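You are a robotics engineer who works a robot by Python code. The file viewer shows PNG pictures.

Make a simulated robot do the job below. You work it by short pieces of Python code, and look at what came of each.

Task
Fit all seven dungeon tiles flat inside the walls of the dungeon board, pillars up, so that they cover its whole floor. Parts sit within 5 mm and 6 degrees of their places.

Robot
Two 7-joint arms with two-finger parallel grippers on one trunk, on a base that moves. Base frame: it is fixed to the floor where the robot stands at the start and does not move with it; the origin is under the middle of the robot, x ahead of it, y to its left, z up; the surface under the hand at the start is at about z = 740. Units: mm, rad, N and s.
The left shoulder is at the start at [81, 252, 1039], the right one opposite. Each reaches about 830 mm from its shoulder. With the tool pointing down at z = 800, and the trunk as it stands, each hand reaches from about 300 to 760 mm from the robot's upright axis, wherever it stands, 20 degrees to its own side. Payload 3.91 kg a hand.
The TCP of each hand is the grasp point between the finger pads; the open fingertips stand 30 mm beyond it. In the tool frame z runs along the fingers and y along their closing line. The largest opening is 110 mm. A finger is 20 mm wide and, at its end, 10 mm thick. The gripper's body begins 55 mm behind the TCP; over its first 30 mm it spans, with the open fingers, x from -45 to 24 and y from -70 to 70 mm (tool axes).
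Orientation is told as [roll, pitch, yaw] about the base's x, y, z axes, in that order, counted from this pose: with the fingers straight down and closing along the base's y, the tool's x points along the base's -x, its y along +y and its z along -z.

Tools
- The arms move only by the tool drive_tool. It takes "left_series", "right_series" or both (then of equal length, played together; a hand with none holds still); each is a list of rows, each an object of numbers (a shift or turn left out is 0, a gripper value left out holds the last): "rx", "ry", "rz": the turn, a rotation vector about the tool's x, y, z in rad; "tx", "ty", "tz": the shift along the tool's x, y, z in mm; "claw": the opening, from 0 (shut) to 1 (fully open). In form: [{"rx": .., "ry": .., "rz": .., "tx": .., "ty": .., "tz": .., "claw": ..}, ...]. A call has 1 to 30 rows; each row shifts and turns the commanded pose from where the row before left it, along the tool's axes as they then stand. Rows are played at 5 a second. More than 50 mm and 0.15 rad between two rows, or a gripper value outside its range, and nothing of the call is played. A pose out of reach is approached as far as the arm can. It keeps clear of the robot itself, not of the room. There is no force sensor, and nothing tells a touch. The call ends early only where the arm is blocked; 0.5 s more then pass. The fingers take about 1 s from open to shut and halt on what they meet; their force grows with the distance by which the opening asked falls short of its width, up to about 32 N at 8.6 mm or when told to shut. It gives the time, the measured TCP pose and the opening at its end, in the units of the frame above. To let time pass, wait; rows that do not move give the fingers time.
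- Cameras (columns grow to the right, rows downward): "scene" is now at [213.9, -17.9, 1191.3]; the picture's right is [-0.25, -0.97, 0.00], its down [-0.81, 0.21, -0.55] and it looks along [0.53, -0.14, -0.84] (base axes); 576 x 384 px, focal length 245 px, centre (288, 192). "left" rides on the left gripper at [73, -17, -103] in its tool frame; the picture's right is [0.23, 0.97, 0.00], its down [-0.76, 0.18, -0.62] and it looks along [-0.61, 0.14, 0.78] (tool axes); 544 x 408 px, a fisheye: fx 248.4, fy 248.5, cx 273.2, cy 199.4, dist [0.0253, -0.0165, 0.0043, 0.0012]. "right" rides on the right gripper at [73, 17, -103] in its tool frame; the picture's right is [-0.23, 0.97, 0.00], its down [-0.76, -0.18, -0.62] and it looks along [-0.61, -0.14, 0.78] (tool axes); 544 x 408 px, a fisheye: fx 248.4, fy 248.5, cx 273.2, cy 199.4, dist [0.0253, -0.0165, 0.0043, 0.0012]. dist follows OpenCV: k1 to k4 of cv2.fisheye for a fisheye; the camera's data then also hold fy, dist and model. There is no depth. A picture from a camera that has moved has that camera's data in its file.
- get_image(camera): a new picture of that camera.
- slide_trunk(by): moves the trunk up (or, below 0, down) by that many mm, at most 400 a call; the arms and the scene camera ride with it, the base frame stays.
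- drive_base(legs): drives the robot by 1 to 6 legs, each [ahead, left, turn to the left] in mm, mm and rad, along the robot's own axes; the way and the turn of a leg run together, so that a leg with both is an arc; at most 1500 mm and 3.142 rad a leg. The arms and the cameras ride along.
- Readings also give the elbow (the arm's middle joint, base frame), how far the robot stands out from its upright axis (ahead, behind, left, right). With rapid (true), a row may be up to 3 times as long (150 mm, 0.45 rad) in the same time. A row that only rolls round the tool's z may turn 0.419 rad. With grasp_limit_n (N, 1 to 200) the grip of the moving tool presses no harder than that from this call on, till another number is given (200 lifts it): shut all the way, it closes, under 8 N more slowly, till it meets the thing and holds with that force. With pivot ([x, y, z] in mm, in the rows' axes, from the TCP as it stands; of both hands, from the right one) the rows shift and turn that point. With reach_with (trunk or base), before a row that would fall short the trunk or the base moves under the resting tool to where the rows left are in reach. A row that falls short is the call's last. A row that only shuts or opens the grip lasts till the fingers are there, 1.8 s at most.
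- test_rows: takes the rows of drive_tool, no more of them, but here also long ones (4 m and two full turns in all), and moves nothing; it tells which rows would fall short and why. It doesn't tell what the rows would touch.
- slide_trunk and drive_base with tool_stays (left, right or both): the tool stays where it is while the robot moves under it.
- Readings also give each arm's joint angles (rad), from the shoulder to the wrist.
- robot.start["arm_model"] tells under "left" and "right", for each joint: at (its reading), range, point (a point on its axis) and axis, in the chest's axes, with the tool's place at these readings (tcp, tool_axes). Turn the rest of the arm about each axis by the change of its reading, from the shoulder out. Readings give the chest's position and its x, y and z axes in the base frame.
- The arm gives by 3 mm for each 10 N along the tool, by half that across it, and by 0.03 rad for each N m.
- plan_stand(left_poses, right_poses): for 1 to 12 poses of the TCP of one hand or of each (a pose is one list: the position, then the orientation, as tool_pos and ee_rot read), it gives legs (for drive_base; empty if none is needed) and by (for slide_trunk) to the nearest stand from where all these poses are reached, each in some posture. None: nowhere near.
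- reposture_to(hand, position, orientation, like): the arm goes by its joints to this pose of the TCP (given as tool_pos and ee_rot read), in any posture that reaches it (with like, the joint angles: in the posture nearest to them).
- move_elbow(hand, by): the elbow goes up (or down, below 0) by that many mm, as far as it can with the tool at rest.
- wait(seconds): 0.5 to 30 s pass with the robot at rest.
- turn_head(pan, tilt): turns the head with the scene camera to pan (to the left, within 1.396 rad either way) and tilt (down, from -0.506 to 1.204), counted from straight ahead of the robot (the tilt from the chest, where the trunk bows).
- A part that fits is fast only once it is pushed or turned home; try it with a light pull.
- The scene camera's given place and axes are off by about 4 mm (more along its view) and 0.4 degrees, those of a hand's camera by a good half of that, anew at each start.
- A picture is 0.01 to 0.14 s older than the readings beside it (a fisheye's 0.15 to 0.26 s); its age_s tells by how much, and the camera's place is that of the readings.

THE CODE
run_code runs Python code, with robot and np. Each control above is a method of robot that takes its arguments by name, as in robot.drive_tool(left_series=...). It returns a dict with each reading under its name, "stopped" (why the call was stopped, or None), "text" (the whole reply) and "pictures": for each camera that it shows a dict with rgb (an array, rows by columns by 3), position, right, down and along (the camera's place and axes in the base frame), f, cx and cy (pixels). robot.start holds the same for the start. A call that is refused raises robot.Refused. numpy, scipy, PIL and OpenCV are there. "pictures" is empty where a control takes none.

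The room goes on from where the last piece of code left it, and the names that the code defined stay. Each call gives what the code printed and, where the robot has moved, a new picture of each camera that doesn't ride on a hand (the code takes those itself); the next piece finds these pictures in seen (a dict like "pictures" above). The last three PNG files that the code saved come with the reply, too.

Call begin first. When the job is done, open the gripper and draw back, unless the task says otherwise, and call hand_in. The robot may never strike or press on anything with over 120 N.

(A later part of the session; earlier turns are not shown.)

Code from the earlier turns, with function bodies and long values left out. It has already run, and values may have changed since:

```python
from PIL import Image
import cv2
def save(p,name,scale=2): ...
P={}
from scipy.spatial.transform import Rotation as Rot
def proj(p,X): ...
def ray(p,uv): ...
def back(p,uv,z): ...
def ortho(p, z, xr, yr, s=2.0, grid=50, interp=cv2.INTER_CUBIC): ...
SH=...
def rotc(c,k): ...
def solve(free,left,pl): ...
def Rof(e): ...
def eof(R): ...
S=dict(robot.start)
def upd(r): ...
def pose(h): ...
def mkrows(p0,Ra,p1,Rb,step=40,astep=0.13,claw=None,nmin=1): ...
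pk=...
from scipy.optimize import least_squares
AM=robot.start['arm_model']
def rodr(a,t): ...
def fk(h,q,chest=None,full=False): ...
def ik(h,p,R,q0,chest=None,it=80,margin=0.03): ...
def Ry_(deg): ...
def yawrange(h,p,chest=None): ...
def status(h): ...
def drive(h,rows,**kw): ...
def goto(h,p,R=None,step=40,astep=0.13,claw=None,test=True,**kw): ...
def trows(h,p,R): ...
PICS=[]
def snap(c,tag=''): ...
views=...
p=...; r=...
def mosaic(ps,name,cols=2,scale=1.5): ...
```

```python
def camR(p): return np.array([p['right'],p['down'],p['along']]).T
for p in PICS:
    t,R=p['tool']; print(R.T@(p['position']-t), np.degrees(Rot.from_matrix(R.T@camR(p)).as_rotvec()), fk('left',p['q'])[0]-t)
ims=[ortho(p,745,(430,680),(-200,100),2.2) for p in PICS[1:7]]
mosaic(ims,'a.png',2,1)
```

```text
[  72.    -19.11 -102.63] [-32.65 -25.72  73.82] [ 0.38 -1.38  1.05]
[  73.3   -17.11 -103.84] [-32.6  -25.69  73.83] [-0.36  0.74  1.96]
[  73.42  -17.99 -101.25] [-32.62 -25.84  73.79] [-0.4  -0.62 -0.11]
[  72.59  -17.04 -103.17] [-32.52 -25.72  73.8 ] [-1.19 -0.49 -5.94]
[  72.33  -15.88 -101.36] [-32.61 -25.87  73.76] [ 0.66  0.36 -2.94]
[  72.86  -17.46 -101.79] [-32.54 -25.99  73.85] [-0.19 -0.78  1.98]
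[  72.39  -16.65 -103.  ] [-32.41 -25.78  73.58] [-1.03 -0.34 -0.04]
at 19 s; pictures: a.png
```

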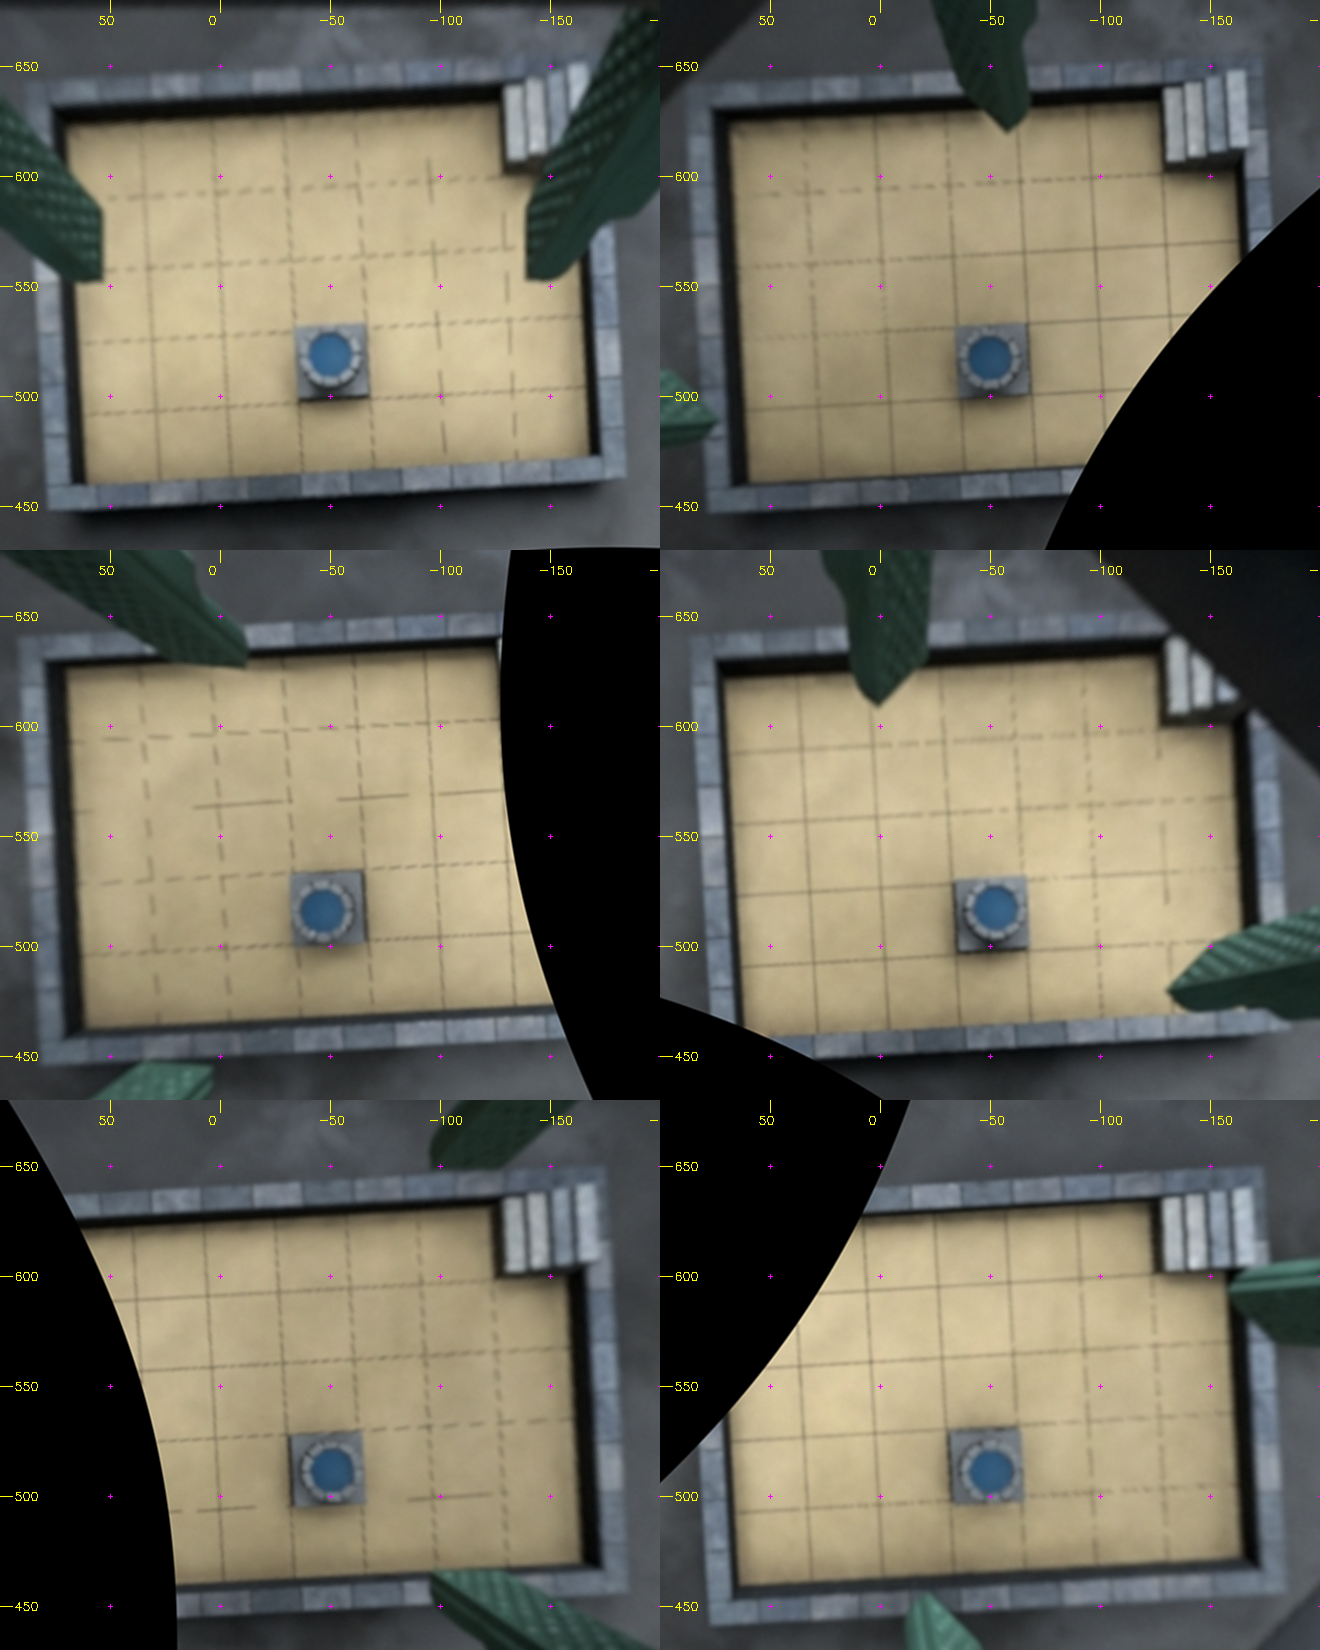

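```python
from scipy.ndimage import map_coordinates, gaussian_filter, gaussian_filter1d
BD=dict(x=459.5,y=62.,z=745.,a=np.radians(2.6),c=32.5)
def bframe(B=None):
    B=B or BD; a=B['a']-np.pi/2
    return np.array([B['x'],B['y'],B['z']]),Rot.from_euler('z',a).as_matrix()
def b2w(U,B=None):
    o,R=bframe(B); return np.asarray(U,float)@R.T+o
def w2b(X,B=None):
    o,R=bframe(B); return (np.asarray(X,float)-o)@R
def withpose(p,pos,R):
    q=dict(p); q['position']=np.array(pos); q['right'],q['down'],q['along']=R[:,0],R[:,1],R[:,2]; return q
def pert(p,d):
    return withpose(p,p['position']+d[:3],Rot.from_rotvec(d[3:6]).as_matrix()@camR(p))
def samp(img,uv): return map_coordinates(img,[uv[...,1],uv[...,0]],order=1,mode='constant',cval=0)
def beige(p):
    f=gaussian_filter(p['rgb'].astype(float),(1,1,0)); 
    return ((f[...,0]>1.12*f[...,2])&(f[...,1]>1.06*f[...,2])&(f[...,0]>70)&(f[...,0]>0.98*f[...,1])&(f[...,1]>0.8*f[...,0])&(f[...,2]>0.5*f[...,0])).astype(float)
def gridmeas(p,B=None,rng=4.0):
    B=B or BD; c=B['c']; g=np.log(p['rgb'].astype(float).mean(-1)+5); m=beige(p)
    out=[]; off=np.arange(-rng-2,rng+2.01,0.2)
    segs=[((i,j+s),(0,1)) for i in range(1,7) for j in range(5) for s in(0.3,0.7)]+[((i+s,j),(1,0)) for i in range(7) for j in range(1,5) for s in (0.3,0.7)]
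    for (u,v),d in segs:
        d3=np.array([d[0],d[1],0.]); n3=np.array([d[1],d[0],0.]); U=np.array([u*c,v*c,0])
        al=np.linspace(-6,6,13)
        G=U+al[:,None,None]*d3+off[None,:,None]*n3
        uv=proj(p,b2w(G,B))
        if samp(m,uv).min()<0.5: continue
        pr=samp(g,uv).mean(0); pr=gaussian_filter1d(pr,1.5)
        k=9; rid=(pr[:-2*k]+pr[2*k:])/2-pr[k:-k]; o=off[k:-k]; i=np.argmax(rid)
        if i==0 or i==len(rid)-1 or rid[i]<0.03: continue
        dl=0.5*(rid[i-1]-rid[i+1])/(rid[i-1]-2*rid[i]+rid[i+1]); oo=o[i]+dl*0.2
        out.append((proj(p,b2w(U+oo*n3,B)),np.array([u,v,0.]),n3,rid[i]))
    return out
def gridres(p,M,B=None):
    B=B or BD
    uv=np.array([m[0] for m in M]); U=np.array([m[1] for m in M])*B['c']; N=np.array([m[2] for m in M])
    return ((w2b(back(p,uv,B['z']),B)-U)*N).sum(1)
FIT=[]
for p in PICS[:7]:
    q=p
    for it in range(3):
        M=gridmeas(q,rng=5 if it==0 else 2)
        s=least_squares(lambda d:gridres(pert(p,d),M),np.zeros(6),loss='soft_l1',f_scale=0.2,x_scale=[1,1,1,.005,.005,.005]); q=pert(p,s.x)
    rr=gridres(q,M); print(len(M),'rms %.2f'%rr.std(),s.x[:3],np.degrees(s.x[3:]))
    FIT.append((p,M))
```

```text
98 rms 0.08 [-0.23  1.96  1.8 ] [ 0.06  0.16 -0.53]
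95 rms 0.07 [-1.06  2.44  0.12] [-0.06 -0.03 -0.54]
88 rms 0.06 [-3.16  2.86  1.15] [-0.12 -0.03 -0.53]
86 rms 0.07 [-5.25  0.05  0.33] [ 0.12 -0.05 -0.46]
96 rms 0.05 [0.62 1.47 0.87] [-0.13  0.04 -0.62]
83 rms 0.06 [ 1.26 -1.96  0.74] [-0.08  0.05 -0.56]
94 rms 0.05 [-0.85 -2.72  0.43] [-0.09  0.07 -0.64]
at 19 s; pictures: none, as the robot has not moved
```

```python
def fitpose(p,M,B):
    s=least_squares(lambda d:gridres(pert(p,d),M,B),np.zeros(6),loss='soft_l1',f_scale=0.2,x_scale=[1,1,1,.005,.005,.005]); return pert(p,s.x)
B0=dict(BD)
REL=[]
for p,M in FIT:
    q=fitpose(p,M,B0); o,R=bframe(B0)
    REL.append((w2b(q['position'],B0)/B0['c'],R.T@camR(q)))
def hres(x,src,show=False):
    B=dict(x=x[0],y=x[1],z=x[2],a=x[3],c=x[4]); o,R=bframe(B); out=[]
    for (p,M),(t,Rc) in zip(FIT,REL):
        cp=b2w(t*B['c'],B); cR=R@Rc
        if src=='cam':
            Rr=camR(p); pos=p['position']+Rr@x[5:8]; Rr=Rr@Rot.from_rotvec(x[8:11]).as_matrix()
        else:
            tp,tR=p['tool']; pos=tp+tR@(np.array([73,-17,-103])+x[5:8]); Rr=tR@RC0@Rot.from_rotvec(x[8:11]).as_matrix()
        e=cp-pos; w=Rot.from_matrix(cR@Rr.T).as_rotvec()
        if show: print(e,np.degrees(w))
        out+=list(e/0.7)+list(w/0.002)
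    return np.array(out+list(x[5:8]/2.5))
RC0=Rot.from_matrix([p['tool'][1].T@camR(p) for p in PICS[:7]]).mean().as_matrix()
for src in ['cam','tool']:
    s=least_squares(hres,np.r_[459.5,62,745,0.05,32.5,np.zeros(6)],args=(src,))
    cov=np.linalg.inv(s.jac.T@s.jac)
    print(src,s.x[:3],np.degrees(s.x[3]),s.x[4],s.x[5:8],np.degrees(s.x[8:]),'sd',np.sqrt(np.diag(cov))); hres(s.x,src,True)
```

```text
cam [460.25  60.18 746.25] 3.614910264386692 32.190690455216135 [1.5  1.57 1.42] [-0.02  0.25 -0.39] sd [1.58 1.49 3.49 0.01 0.34 0.83 1.66 2.   0.   0.01 0.01]
[ 0.28 -0.38  0.72] [0.11 0.19 0.02]
[ 0.35 -0.31 -0.66] [-0.02 -0.01  0.01]
[-0.14  0.5   0.42] [-0.11  0.02  0.02]
[-0.64 -0.52 -0.35] [ 0.1 -0.   0.1]
[0.07 0.12 0.18] [-0.08  0.03 -0.06]
[ 0.39 -0.16  0.05] [-0.05  0.01 -0.  ]
[-0.31  0.74 -0.36] [-0.1   0.03 -0.08]
tool [456.9   59.52 745.12] 5.02424388294998 32.44232940308197 [-1.68  0.21  0.07] [-0.02  1.13 -1.49] sd [1.58 1.5  3.49 0.01 0.34 0.71 0.82 2.5  0.   0.01 0.01]
[ 0.6  -1.43  1.17] [0.22 0.21 0.02]
[-0.19 -0.55  0.75] [ 0.08  0.06 -0.01]
[-0.5   0.07 -0.82] [-0.05  0.01 -0.  ]
[-0.93  0.4   0.31] [0.01 0.01 0.1 ]
[ 0.99  0.42 -0.96] [-0.14 -0.03 -0.07]
[ 0.3   0.44 -0.67] [-0.16  0.09 -0.13]
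[-0.27  0.65  0.22] [0.07 0.09 0.09]
at 19 s; pictures: none, as the robot has not moved
```

```python
p=P['left']; p['cam']='left'; p['tool']=(np.array(robot.start['left_tool_pos']),Rof(robot.start['left_ee_rot'])); p['tag']='start'
def look(h,pos,R,tag='',**kw):
    goto(h,pos,R,astep=0.14,**kw); upd(robot.wait(seconds=0.5)); status(h); return snap(h,tag)
a=look('left',[440,-50,850],-90,'green')
b=look('left',[400,-50,845],0,'green')
c=look('left',[420,60,845],45,'gray')
for p,n in[(a,'a'),(b,'b'),(c,'c')]: save(p,n+'.png')
```

```text
left pos [440.1 -50.9 849.6] rot(deg) [  0.17   0.11 -89.9 ] w 109.8 q [ 2.22  0.1  -1.61  1.69  1.62 -1.53  0.02] elb [415.4, 257.1, 1051.2] t 20.7
left pos [400.  -50.2 844.5] rot(deg) [-0.11  0.11 -0.17] w 109.8 q [ 2.23  0.11 -1.64  1.83  1.62 -1.49  1.71] elb [416.5, 257.4, 1056.5] t 23.9
left pos [419.8  61.3 844.7] rot(deg) [-0.23  0.06 45.26] w 109.8 q [ 2.26  0.44 -1.67  2.03  1.62 -1.47  2.37] elb [393.4, 370.7, 1061.9] t 26.0
at 26 s; pictures: scene, a.png, b.png, c.png
```

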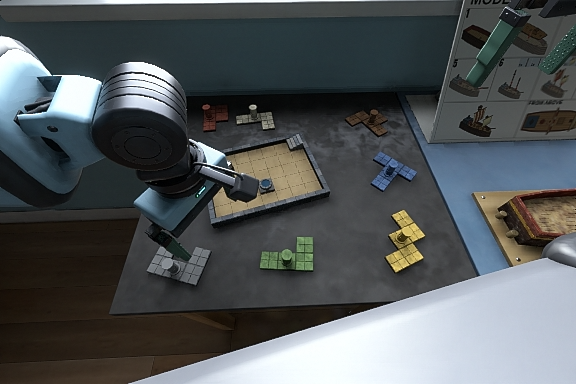

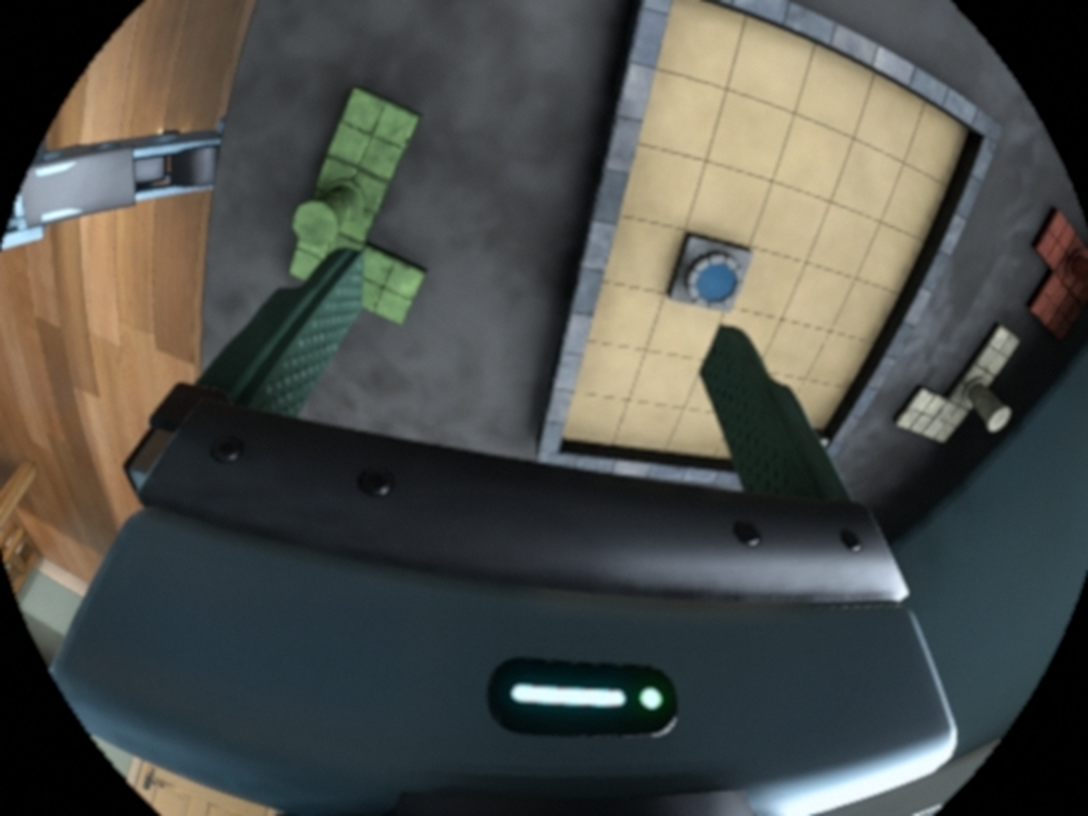

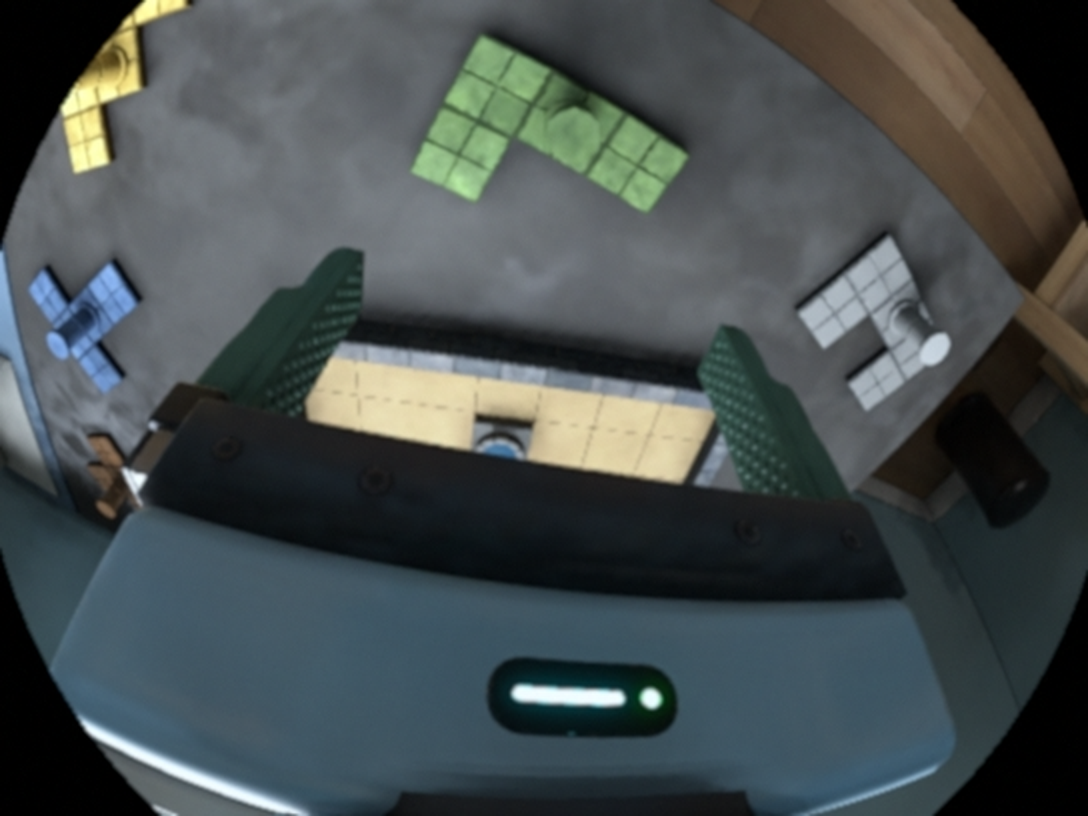

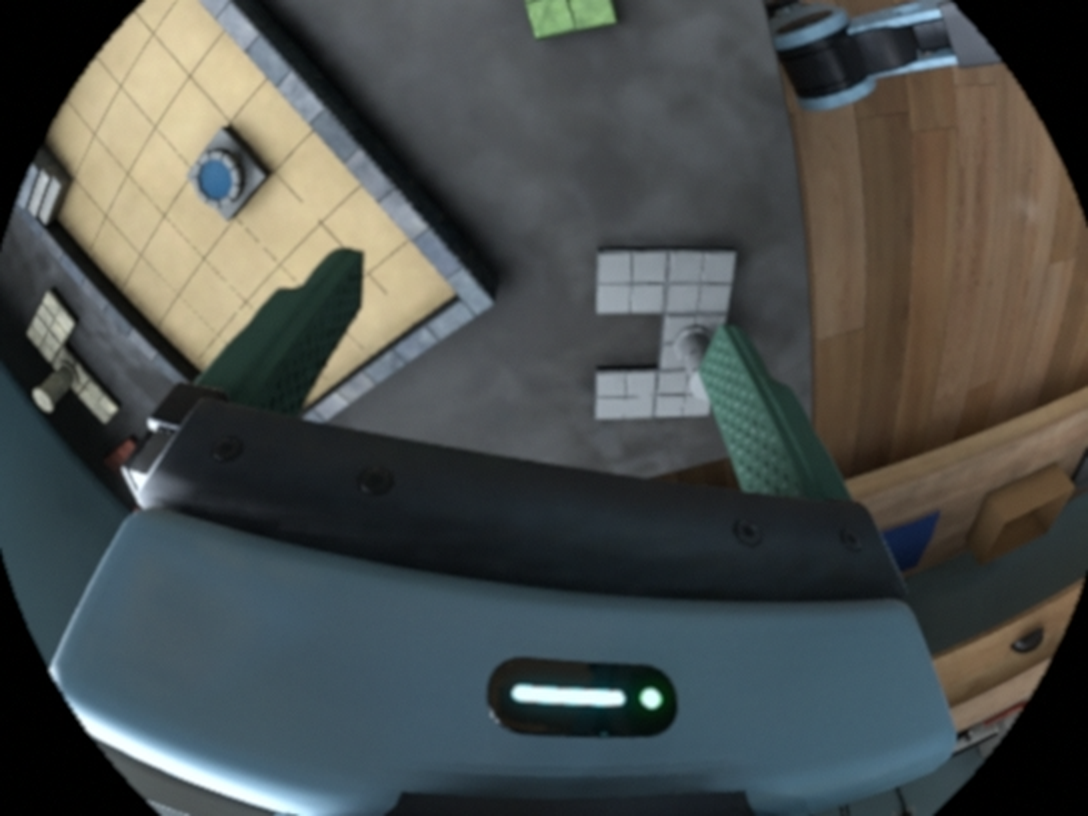

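```python
def addfit(p,B):
    q=p
    for it in range(3):
        M=gridmeas(q,B,rng=5 if it==0 else 2); q=fitpose(p,M,B)
    print(len(M),'rms %.2f'%gridres(q,M,B).std())
    o,R=bframe(B); FIT.append((p,M)); REL.append((w2b(q['position'],B)/B['c'],R.T@camR(q)))
for p in [a,c,P['left']]: addfit(p,B0)
def hres2(x): return np.r_[hres(x,'cam')*1.6,x[8:11]/0.005]
s=least_squares(hres2,np.r_[459.5,62,745,0.05,32.5,np.zeros(6)]); cov=np.linalg.inv(s.jac.T@s.jac)
print(s.x[:3],np.degrees(s.x[3]),s.x[4],s.x[5:8],np.degrees(s.x[8:]),'sd',np.sqrt(np.diag(cov))); hres(s.x,'cam',True)
g1=look('left',[388,147,835],45,'gray')
g2=look('left',[410,147,835],-30,'gray')
def crop(p,X,half=70,scale=5):
    u,v=proj(p,X).round().astype(int); im=np.pad(p['rgb'],((half,half),(half,half),(0,0)))[v:v+2*half,u:u+2*half]
    return cv2.resize(im,None,fx=scale,fy=scale,interpolation=cv2.INTER_CUBIC)
mosaic([crop(g1,[388,147,760]),crop(g2,[388,147,760]),crop(b,[388,147,760]),crop(a,[350,-52,760])],'a.png',2,1)
```

```text
87 rms 0.04
67 rms 0.04
Traceback (most recent call last):
  File "code10", line 3, in <lambda>
    s=least_squares(lambda d:gridres(pert(p,d),M,B),np.zeros(6),loss='soft_l1',f_scale=0.2,x_scale=[1,1,1,.005,.005,.005]); return pert(p,s.x)
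                             ~~~~~~~^^^^^^^^^^^^^^^
  File "code9", line 38, in gridres
    return ((w2b(back(p,uv,B['z']),B)-U)*N).sum(1)
                 ~~~~^^^^^^^^^^^^^
  File "code2", line 26, in back
    d=ray(p,uv); t=(z-p['position'][2])/d[...,2]
  File "code2", line 15, in ray
    a=(uv[...,0]-p['cx'])/p['f']; b=(uv[...,1]-p['cy'])/p.get('fy',p['f'])
       ~~^^^^^^^
IndexError: index 0 is out of bounds for axis 0 with size 0
at 26 s; pictures: none, as the robot has not moved
```

```python
def hres2(x): return np.r_[hres(x,'cam')*1.6,x[8:11]/0.005]
s=least_squares(hres2,np.r_[459.5,62,745,0.05,32.5,np.zeros(6)]); cov=np.linalg.inv(s.jac.T@s.jac)
print(s.x[:3],np.degrees(s.x[3]),s.x[4],s.x[5:8],np.degrees(s.x[8:]),'sd',np.sqrt(np.diag(cov))); hres(s.x,'cam',True)
g1=look('left',[388,147,835],45,'gray')
g2=look('left',[410,147,835],-30,'gray')
def crop(p,X,half=70,scale=5):
    u,v=proj(p,X).round().astype(int); im=np.pad(p['rgb'],((half,half),(half,half),(0,0)))[v:v+2*half,u:u+2*half]
    return cv2.resize(im,None,fx=scale,fy=scale,interpolation=cv2.INTER_CUBIC)
mosaic([crop(g1,[388,147,760]),crop(g2,[388,147,760]),crop(b,[388,147,760]),crop(a,[350,-52,760])],'a.png',2,1)
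```

```text
[461.64  60.81 746.69] 2.972236406488238 32.119091830609655 [2.17 1.73 1.54] [-0.01 -0.16  0.1 ] sd [0.29 0.3  1.66 0.   0.08 0.2  0.98 1.23 0.   0.   0.  ]
[ 0.47 -0.53  0.58] [0.12 0.19 0.02]
[ 0.3   0.04 -0.74] [ 0.   -0.    0.01]
[0.06 0.48 0.36] [-0.1   0.03  0.03]
[-0.59 -0.61 -0.4 ] [0.1  0.01 0.1 ]
[0.15 0.48 0.12] [-0.07  0.01 -0.06]
[ 0.27 -0.19  0.  ] [-0.05 -0.01 -0.  ]
[-0.32  0.7  -0.43] [-0.11  0.01 -0.08]
[-0.15 -0.19 -0.19] [-0.07  0.13  0.02]
[-0.19 -0.17  0.7 ] [-0.04  0.05 -0.04]
left pos [387.7 145.7 834.9] rot(deg) [ 0.29 -0.11 44.69] w 109.8 q [ 2.25  0.72 -1.69  2.27  1.58 -1.49  2.33] elb [350.1, 450.3, 1049.7] t 27.7
left pos [409.4 146.6 834.6] rot(deg) [ -0.06  -0.06 -29.62] w 109.8 q [ 2.23  0.72 -1.7   2.2   1.57 -1.48  0.95] elb [350.3, 449.0, 1054.8] t 30.6
at 31 s; pictures: scene, a.png
```

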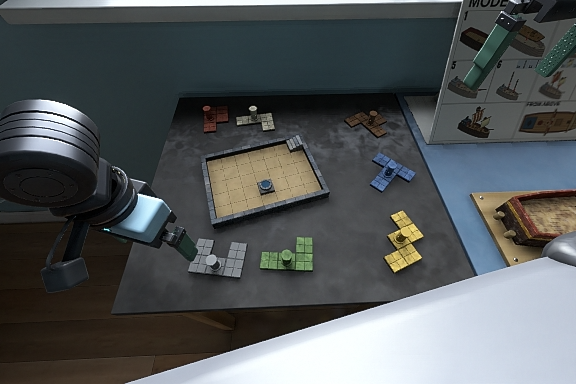

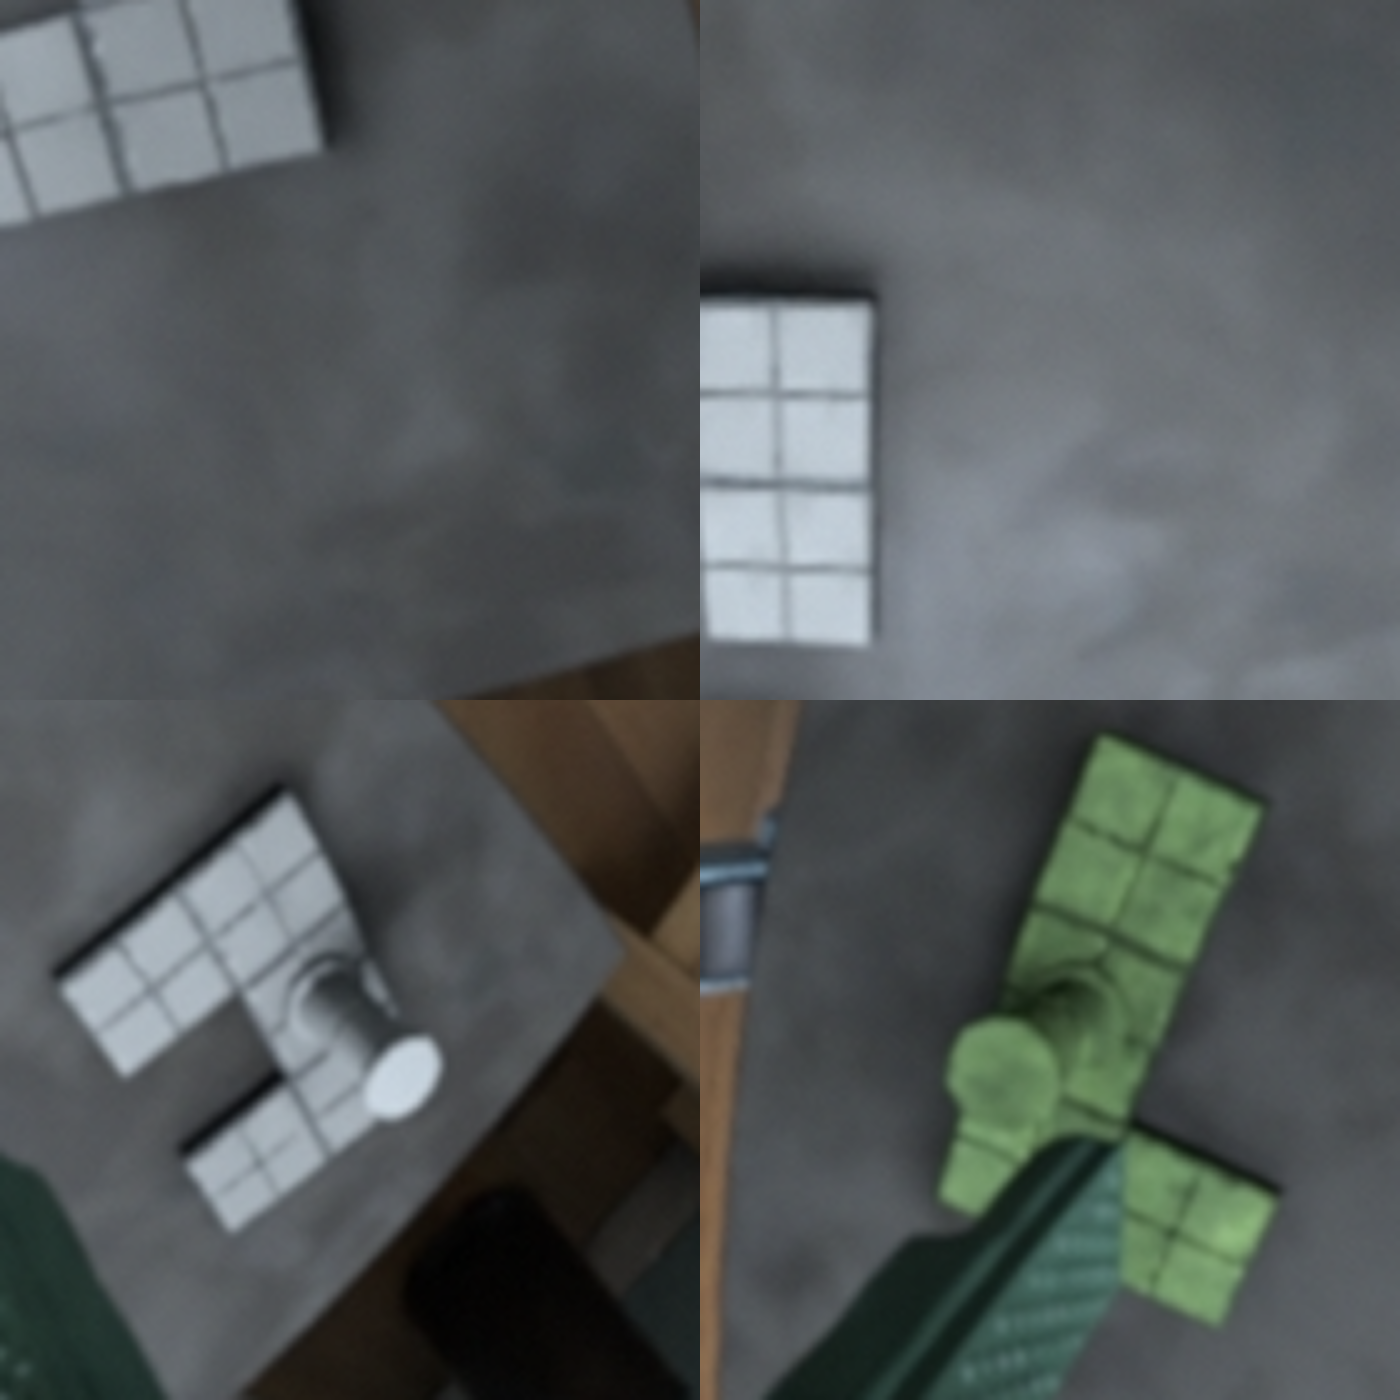

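```python
sc=snap('scene')
mosaic([g1,g2],'a.png',2,1.4)
mosaic([ortho(P['scene'],747,(250,850),(-420,230),1.1),ortho(sc,747,(250,850),(-420,230),1.1)],'b.png',2,1)
print(S['text'])
```

```text
t: 30.6
left_tool_pos: [409.4, 146.6, 834.6]
left_ee_rot: [-0.001, -0.001, -0.517]
left_width: 109.8
left_joint angles: [2.232, 0.719, -1.696, 2.196, 1.571, -1.477, 0.955]
left_elbow: [350.3, 449.0, 1054.8]
right_tool_pos: [447.6, -396.6, 1017.8]
right_ee_rot: [0.001, 0.0, -0.001]
right_width: 110.1
right_joint angles: [0.272, 2.155, 0.463, 1.869, 2.124, -1.491, 0.503]
right_elbow: [166.4, -522.7, 1215.5]
trunk travel left (down, up): [-300.0, 215.0]
robot x, y, heading: [2.1, 1.1, -0.002]
stands out: [498.0, 316.0, 515.0, 602.0]
chest position: [63.8, 0.8, 1049.4]
chest axes: [[0.8326, 0.0, -0.5539], [0.0, 1.0, 0.0], [0.5539, 0.0, 0.8326]]
head pan, tilt: [-0.255, 0.99]
at 31 s; pictures: a.png, b.png
```

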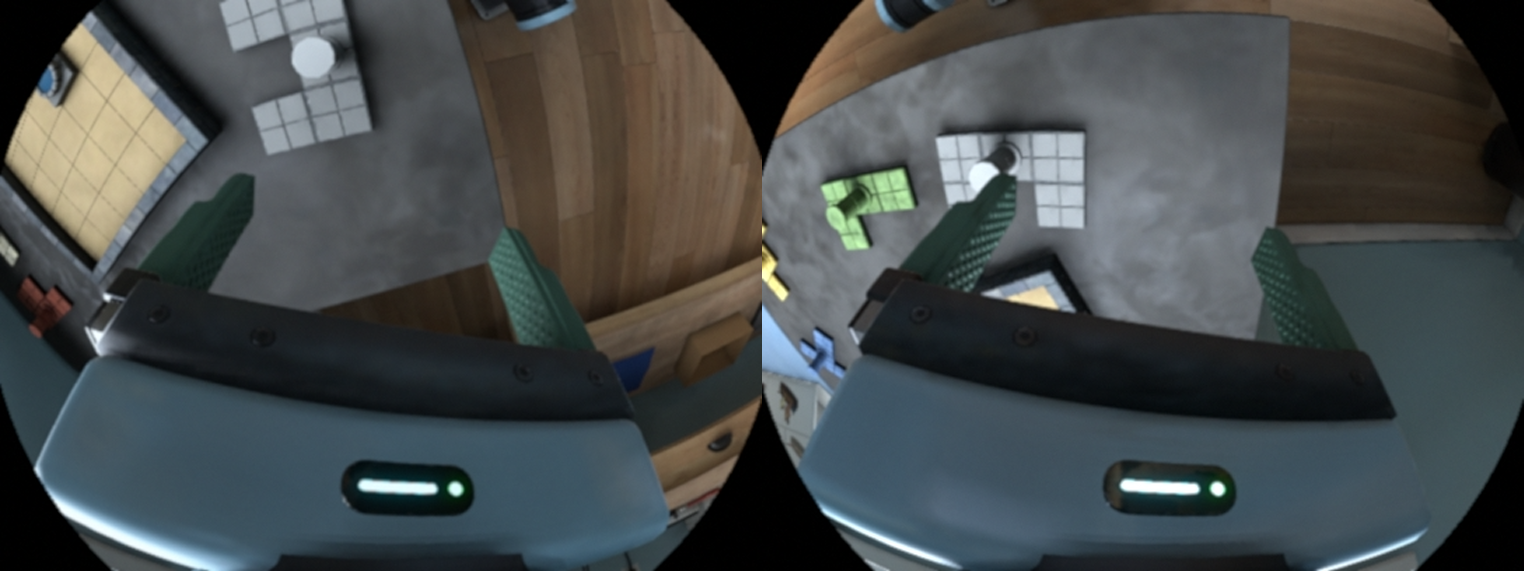

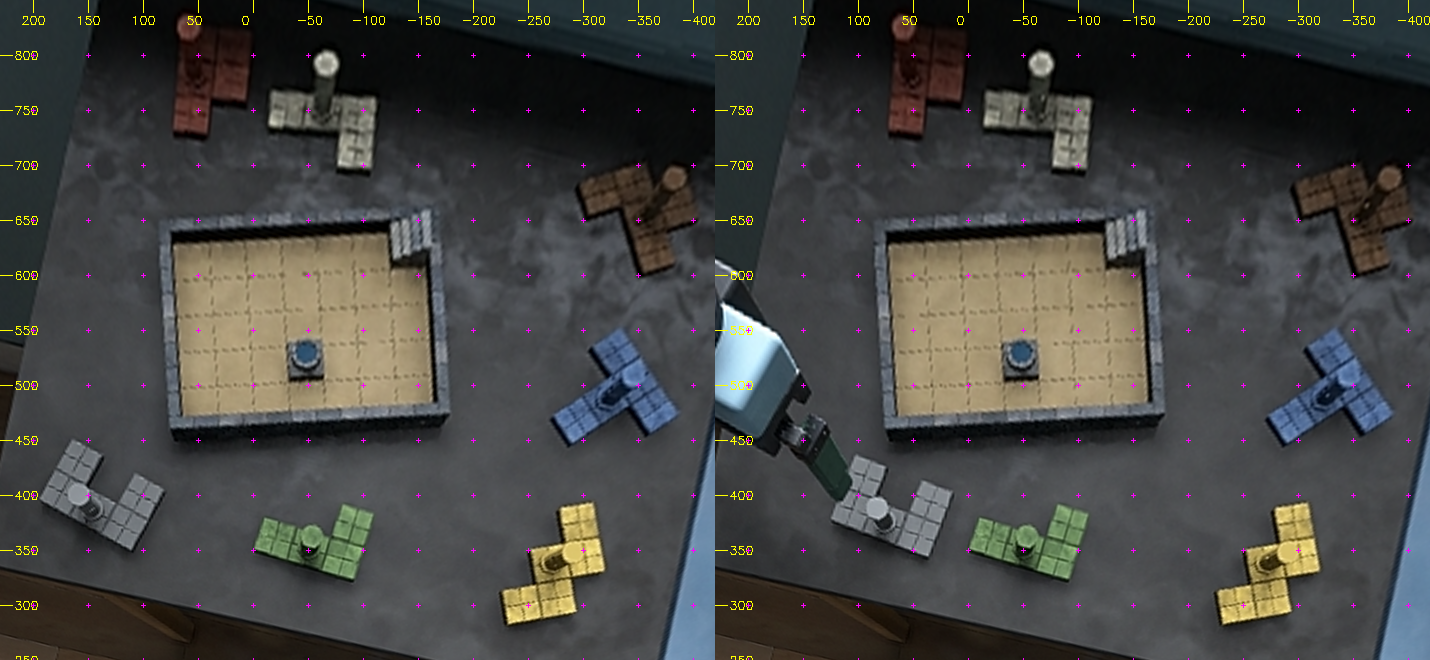

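```python
C=32.0
def hres3(x): return np.r_[hres2(x),(x[4]-C)/0.005]
s=least_squares(hres3,np.r_[459.5,62,745,0.05,32.,np.zeros(6)])
print(s.x[:3],np.degrees(s.x[3]),s.x[4],s.x[5:8],np.degrees(s.x[8:]))
BD=dict(x=s.x[0],y=s.x[1],z=s.x[2],a=s.x[3],c=C)
HE={'left':(s.x[5:8].copy(),s.x[8:11].copy()),'right':(np.zeros(3),np.zeros(3))}
def cal(p):
    if p['cam']=='scene': return p
    d,w=HE[p['cam']]; R=camR(p); return withpose(p,p['position']+R@d,R@Rot.from_rotvec(w).as_matrix())
def outline(n):
    cs=set(SH[n]); E=[];I=[]
    for (a,b) in cs:
        for d in[(1,0),(-1,0),(0,1),(0,-1)]:
            m=np.array([a+d[0]/2,b+d[1]/2,0]); nn=np.array([d[0],d[1],0.]); t=np.array([-d[1],d[0],0.])
            if (a+d[0],b+d[1]) not in cs: E.append((m,nn,t))
            elif d in[(1,0),(0,1)]: I.append((m,nn,t))
    return E,I
def tframe(x):
    # x: pillar pos on top face (3), yaw (col axis relative to -y), optional tilts
    R=Rot.from_euler('z',x[3]-np.pi/2).as_matrix()
    if len(x)>4: R=Rot.from_rotvec([x[4],x[5],0]).as_matrix()@R
    return np.array(x[:3],float),R
def backplane(p,uv,o,R):
    d=ray(p,uv); n=R[:,2]; t=((o-p['position'])@n)/(d@n); return (p['position']+d*t[...,None]-o)@R
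PH=36.;PR=10.
def pillarmask(p,o,R):
    m=np.zeros(p['rgb'].shape[:2],np.uint8); th=np.linspace(0,2*np.pi,24)
    pts=np.concatenate([np.c_[(PR+1.5)*np.cos(th),(PR+1.5)*np.sin(th),np.full(24,z)] for z in(0,PH+1)])
    cv2.fillConvexPoly(m,cv2.convexHull(proj(p,o+pts@R.T).round().astype(np.int32)),1); return m
def tcp_of(p):
    # tool pose from the (uncorrected) camera pose of the picture
    h=p['cam']; R=p['R_raw']@RCS[h].T if 'R_raw' in p else camR(p)@RCS[h].T
    return (p['pos_raw'] if 'pos_raw' in p else p['position'])-R@TCS[h],R
RCS={'left':Rot.from_matrix([p['tool'][1].T@camR(p) for p in PICS if p['cam']=='left']).mean().as_matrix()}
TCS={'left':np.mean([p['tool'][1].T@(p['position']-p['tool'][0]) for p in PICS if p['cam']=='left'],0)}
print(TCS, RCS['left'].T)
def camtool(h):
    d,w=HE[h]; return TCS[h]+RCS[h]@d, RCS[h]@Rot.from_rotvec(w).as_matrix()
def intool(p):
    t,R=camtool(p['cam']); return withpose(p,t,R)
def fingermask(p,grow=1.5):
    q=intool(p); m=np.zeros(p['rgb'].shape[:2],np.uint8); w=p['w']/2
    for sg in(1,-1):
        for (z0,z1,th,hw) in[(-60,8,17,11),(8,30,11,10)]:
            pts=np.array([[x,sg*y,z] for x in(-hw-grow,hw+grow) for y in(w-grow,w+th+grow) for z in np.linspace(z0,z1+grow,5)])
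            cv2.fillConvexPoly(m,cv2.convexHull(proj(q,pts).round().astype(np.int32)),1)
    pts=np.array([[x,y,z] for x in(-45,24) for y in np.linspace(-80,80,9) for z in(-54,-85)])
    cv2.fillConvexPoly(m,cv2.convexHull(proj(q,pts).round().astype(np.int32)),1)
    return m
def tilemeas(p,n,o,R,rng=3.,inset=1.0,extra=None,thr=0.12):
    g=np.log(p['rgb'].astype(float).max(-1)+8); gl=p['rgb'].astype(float).max(-1)
    occ=pillarmask(p,o,R)
    if p['cam']!='scene': occ=occ|fingermask(p)
    if extra is not None: occ=occ|extra
    occ=occ|(p['rgb'].max(-1)<6)
    vis=1.0-occ.astype(float)
    E,I=outline(n); out=[]; off=np.arange(-rng-1.6,rng+1.61,0.2); al=np.linspace(-2,2,7)
    for kind,L in(('e',E),('i',I)):
        for m,nn,t in L:
            for s_ in(-11,-6,6,11):
                U=m*C+t*s_-(nn*inset if kind=='e' else 0)
                uv=proj(p,o+(U+al[:,None,None]*t+off[None,:,None]*nn)@R.T)
                if samp(vis,uv).min()<0.9: continue
                pr=gaussian_filter1d(samp(gl,uv).mean(0),1.5,mode='nearest'); k=8
                if kind=='e': f=(pr[k-3:-k-3]-pr[k+3:len(pr)-k+3])/pr.max()
                else: f=((pr[:-2*k]+pr[2*k:])/2-pr[k:-k])/pr.max()
                oo=off[k:-k]; i=np.argmax(f)
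                if i==0 or i==len(f)-1 or f[i]<(thr if kind=='e' else 0.08): continue
                dl=0.5*(f[i-1]-f[i+1])/(f[i-1]-2*f[i]+f[i+1])
                out.append((proj(p,o+R@(U+(oo[i]+0.2*dl)*nn)),m*C+t*s_,nn,kind=='e',f[i]))
    return out
def tileres(p,M,o,R,inset):
    if not M: return np.zeros(0)
    uv=np.array([m[0] for m in M]);U=np.array([m[1] for m in M]);N=np.array([m[2] for m in M]);e=np.array([m[3] for m in M])
    return ((backplane(p,uv,o,R)-U)*N).sum(1)+inset*e
def fittile(ps,n,x0,freez=True,rngs=(6,3,1.5),inset=1.0,verbose=True,zsd=None):
    x=np.r_[x0[:4],inset]; z0=x0[2]
    for rng in rngs:
        Ms=[tilemeas(p,n,*tframe(x[:4]),rng=rng,inset=x[4]) for p in ps]
        def f(x): return np.r_[np.concatenate([tileres(p,M,*tframe(x[:4]),x[4]) for p,M in zip(ps,Ms)]),(x[2]-z0)*(0.001 if freez else 10),(x[4]-inset)*0.2]
        s=least_squares(f,x,loss='cauchy',f_scale=max(0.25,rng/6),x_scale=[1,1,1,.02,1]); x=s.x
    if verbose: print(n,'xyz',x[:3],'yaw %.2f inset %.2f'%(np.degrees(x[3]),x[4]),'n',[len(M) for M in Ms],'mad %.2f'%np.median(np.abs(s.fun)))
    return x,Ms
def drawtile(p,n,o,R,M=None,half=110,scale=4,inset=1.0,center=None,mask=False):
    u,v=proj(p,o if center is None else center).round().astype(int); im=p['rgb'].copy()
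    if mask: im[fingermask(p)>0]//=2
    im=np.pad(im,((half,half),(half,half),(0,0)))[v:v+2*half,u:u+2*half]
    im=np.ascontiguousarray(cv2.resize(im,None,fx=scale,fy=scale,interpolation=cv2.INTER_CUBIC))
    T=lambda uv:((uv-[u-half,v-half]+0.5)*scale-0.5).round().astype(np.int32)
    if n:
        for m,nn,t in outline(n)[0]:
            pts=m*C-nn*inset+np.linspace(-15,15,5)[:,None]*t
            cv2.polylines(im,[T(proj(p,o+pts@R.T))],False,(255,0,0),1)
        th=np.linspace(0,2*np.pi,30)
        cv2.polylines(im,[T(proj(p,o+np.c_[PR*np.cos(th),PR*np.sin(th),np.full(30,PH)]@R.T))],False,(255,255,0),1)
    for m in (M or []): cv2.circle(im,tuple(int(k) for k in T(m[0])),2,(0,255,255),-1)
    return im
x,Ms=fittile([cal(b),cal(c)],'gray',[388,147,748,np.radians(-29)])
ims=[drawtile(cal(p),'gray',*tframe(x[:4]),M,80,4,mask=True) for p,M in zip([b,c],Ms)]
x,Ms=fittile([cal(g1),cal(g2)],'gray',[375,75,748,np.radians(-17)])
ims+=[drawtile(cal(p),'gray',*tframe(x[:4]),M,80,4,mask=True) for p,M in zip([g1,g2],Ms)]
mosaic(ims,'a.png',2,1)
x,Ms=fittile([cal(p) for p in[a,b,PICS[3],PICS[5]]],'green',[350,-52,748,np.radians(-18)])
mosaic([drawtile(cal(p),'green',*tframe(x[:4]),M,80,4,mask=True) for p,M in zip([a,b,PICS[3],PICS[5]],Ms)],'b.png',2,1)
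```

```text
[461.8   60.46 747.47] 2.9723800212526363 32.000455826308354 [2.14 1.86 1.67] [-0.01 -0.16  0.1 ]
{'left': array([  72.88,  -17.08, -102.95])} [[ 0.23  0.97 -0.  ]
 [-0.76  0.18 -0.62]
 [-0.61  0.14  0.78]]
gray xyz [385.01 142.13 748.33] yaw -29.80 inset 0.68 n [43, 50] mad 0.43
gray xyz [372.69  74.36 749.21] yaw -21.32 inset 1.26 n [43, 29] mad 0.19
green xyz [350.63 -51.18 745.34] yaw -17.52 inset 0.57 n [31, 46, 41, 43] mad 0.30
at 31 s; pictures: a.png, b.png
```

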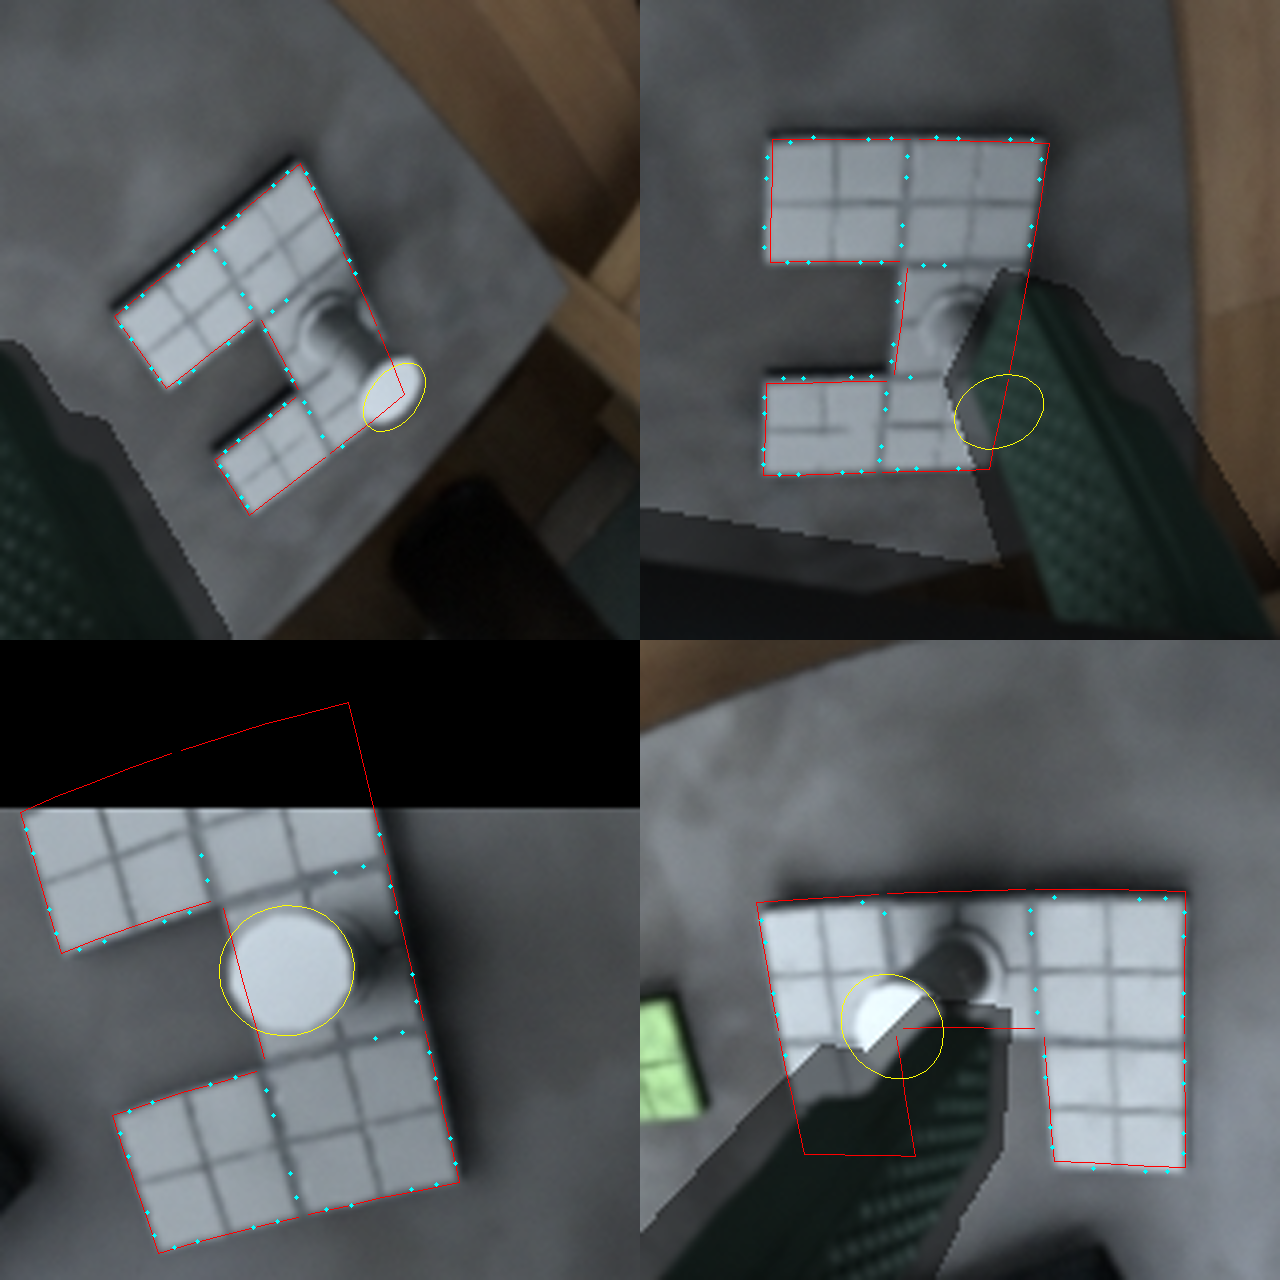

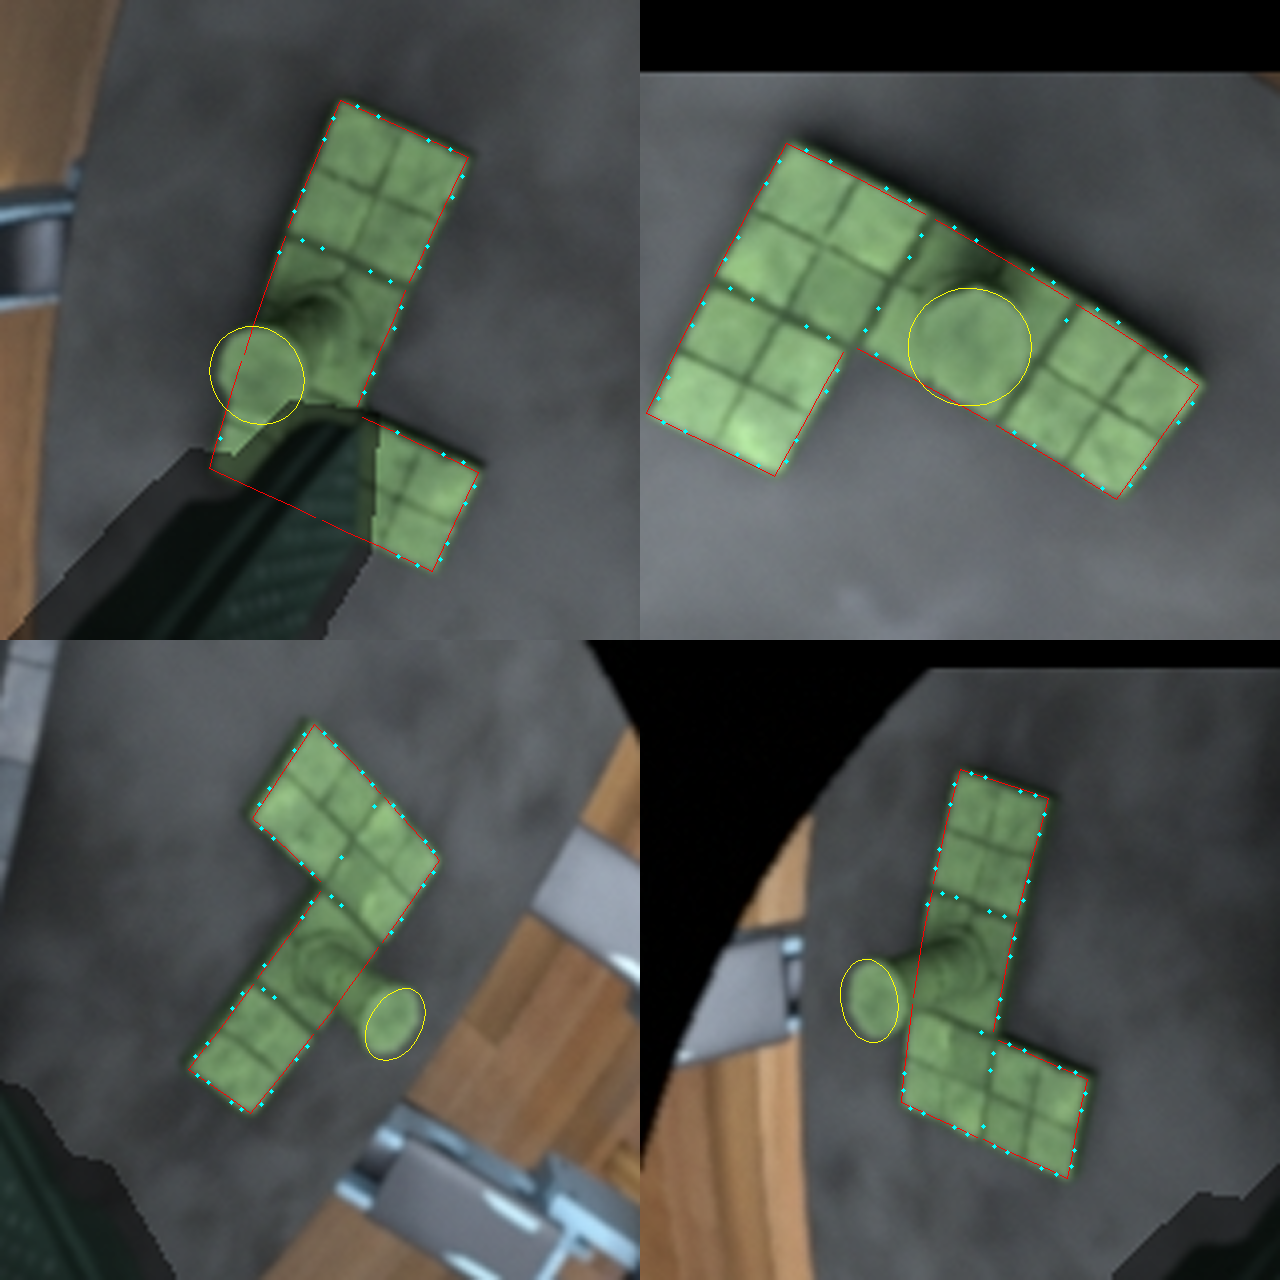

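```python
def inboard(p,t,R): return withpose(p,t,R)
BP=[withpose(p,t*C,R) for (p,M),(t,R) in zip(FIT,REL)]
# profiles across each wall, in the floor plane, with the camera's foot point
import matplotlib
```

```text
Traceback (most recent call last):
  File "code16", line 5, in <module>
    import matplotlib
ModuleNotFoundError: No module named 'matplotlib'
at 31 s; pictures: none, as the robot has not moved
```

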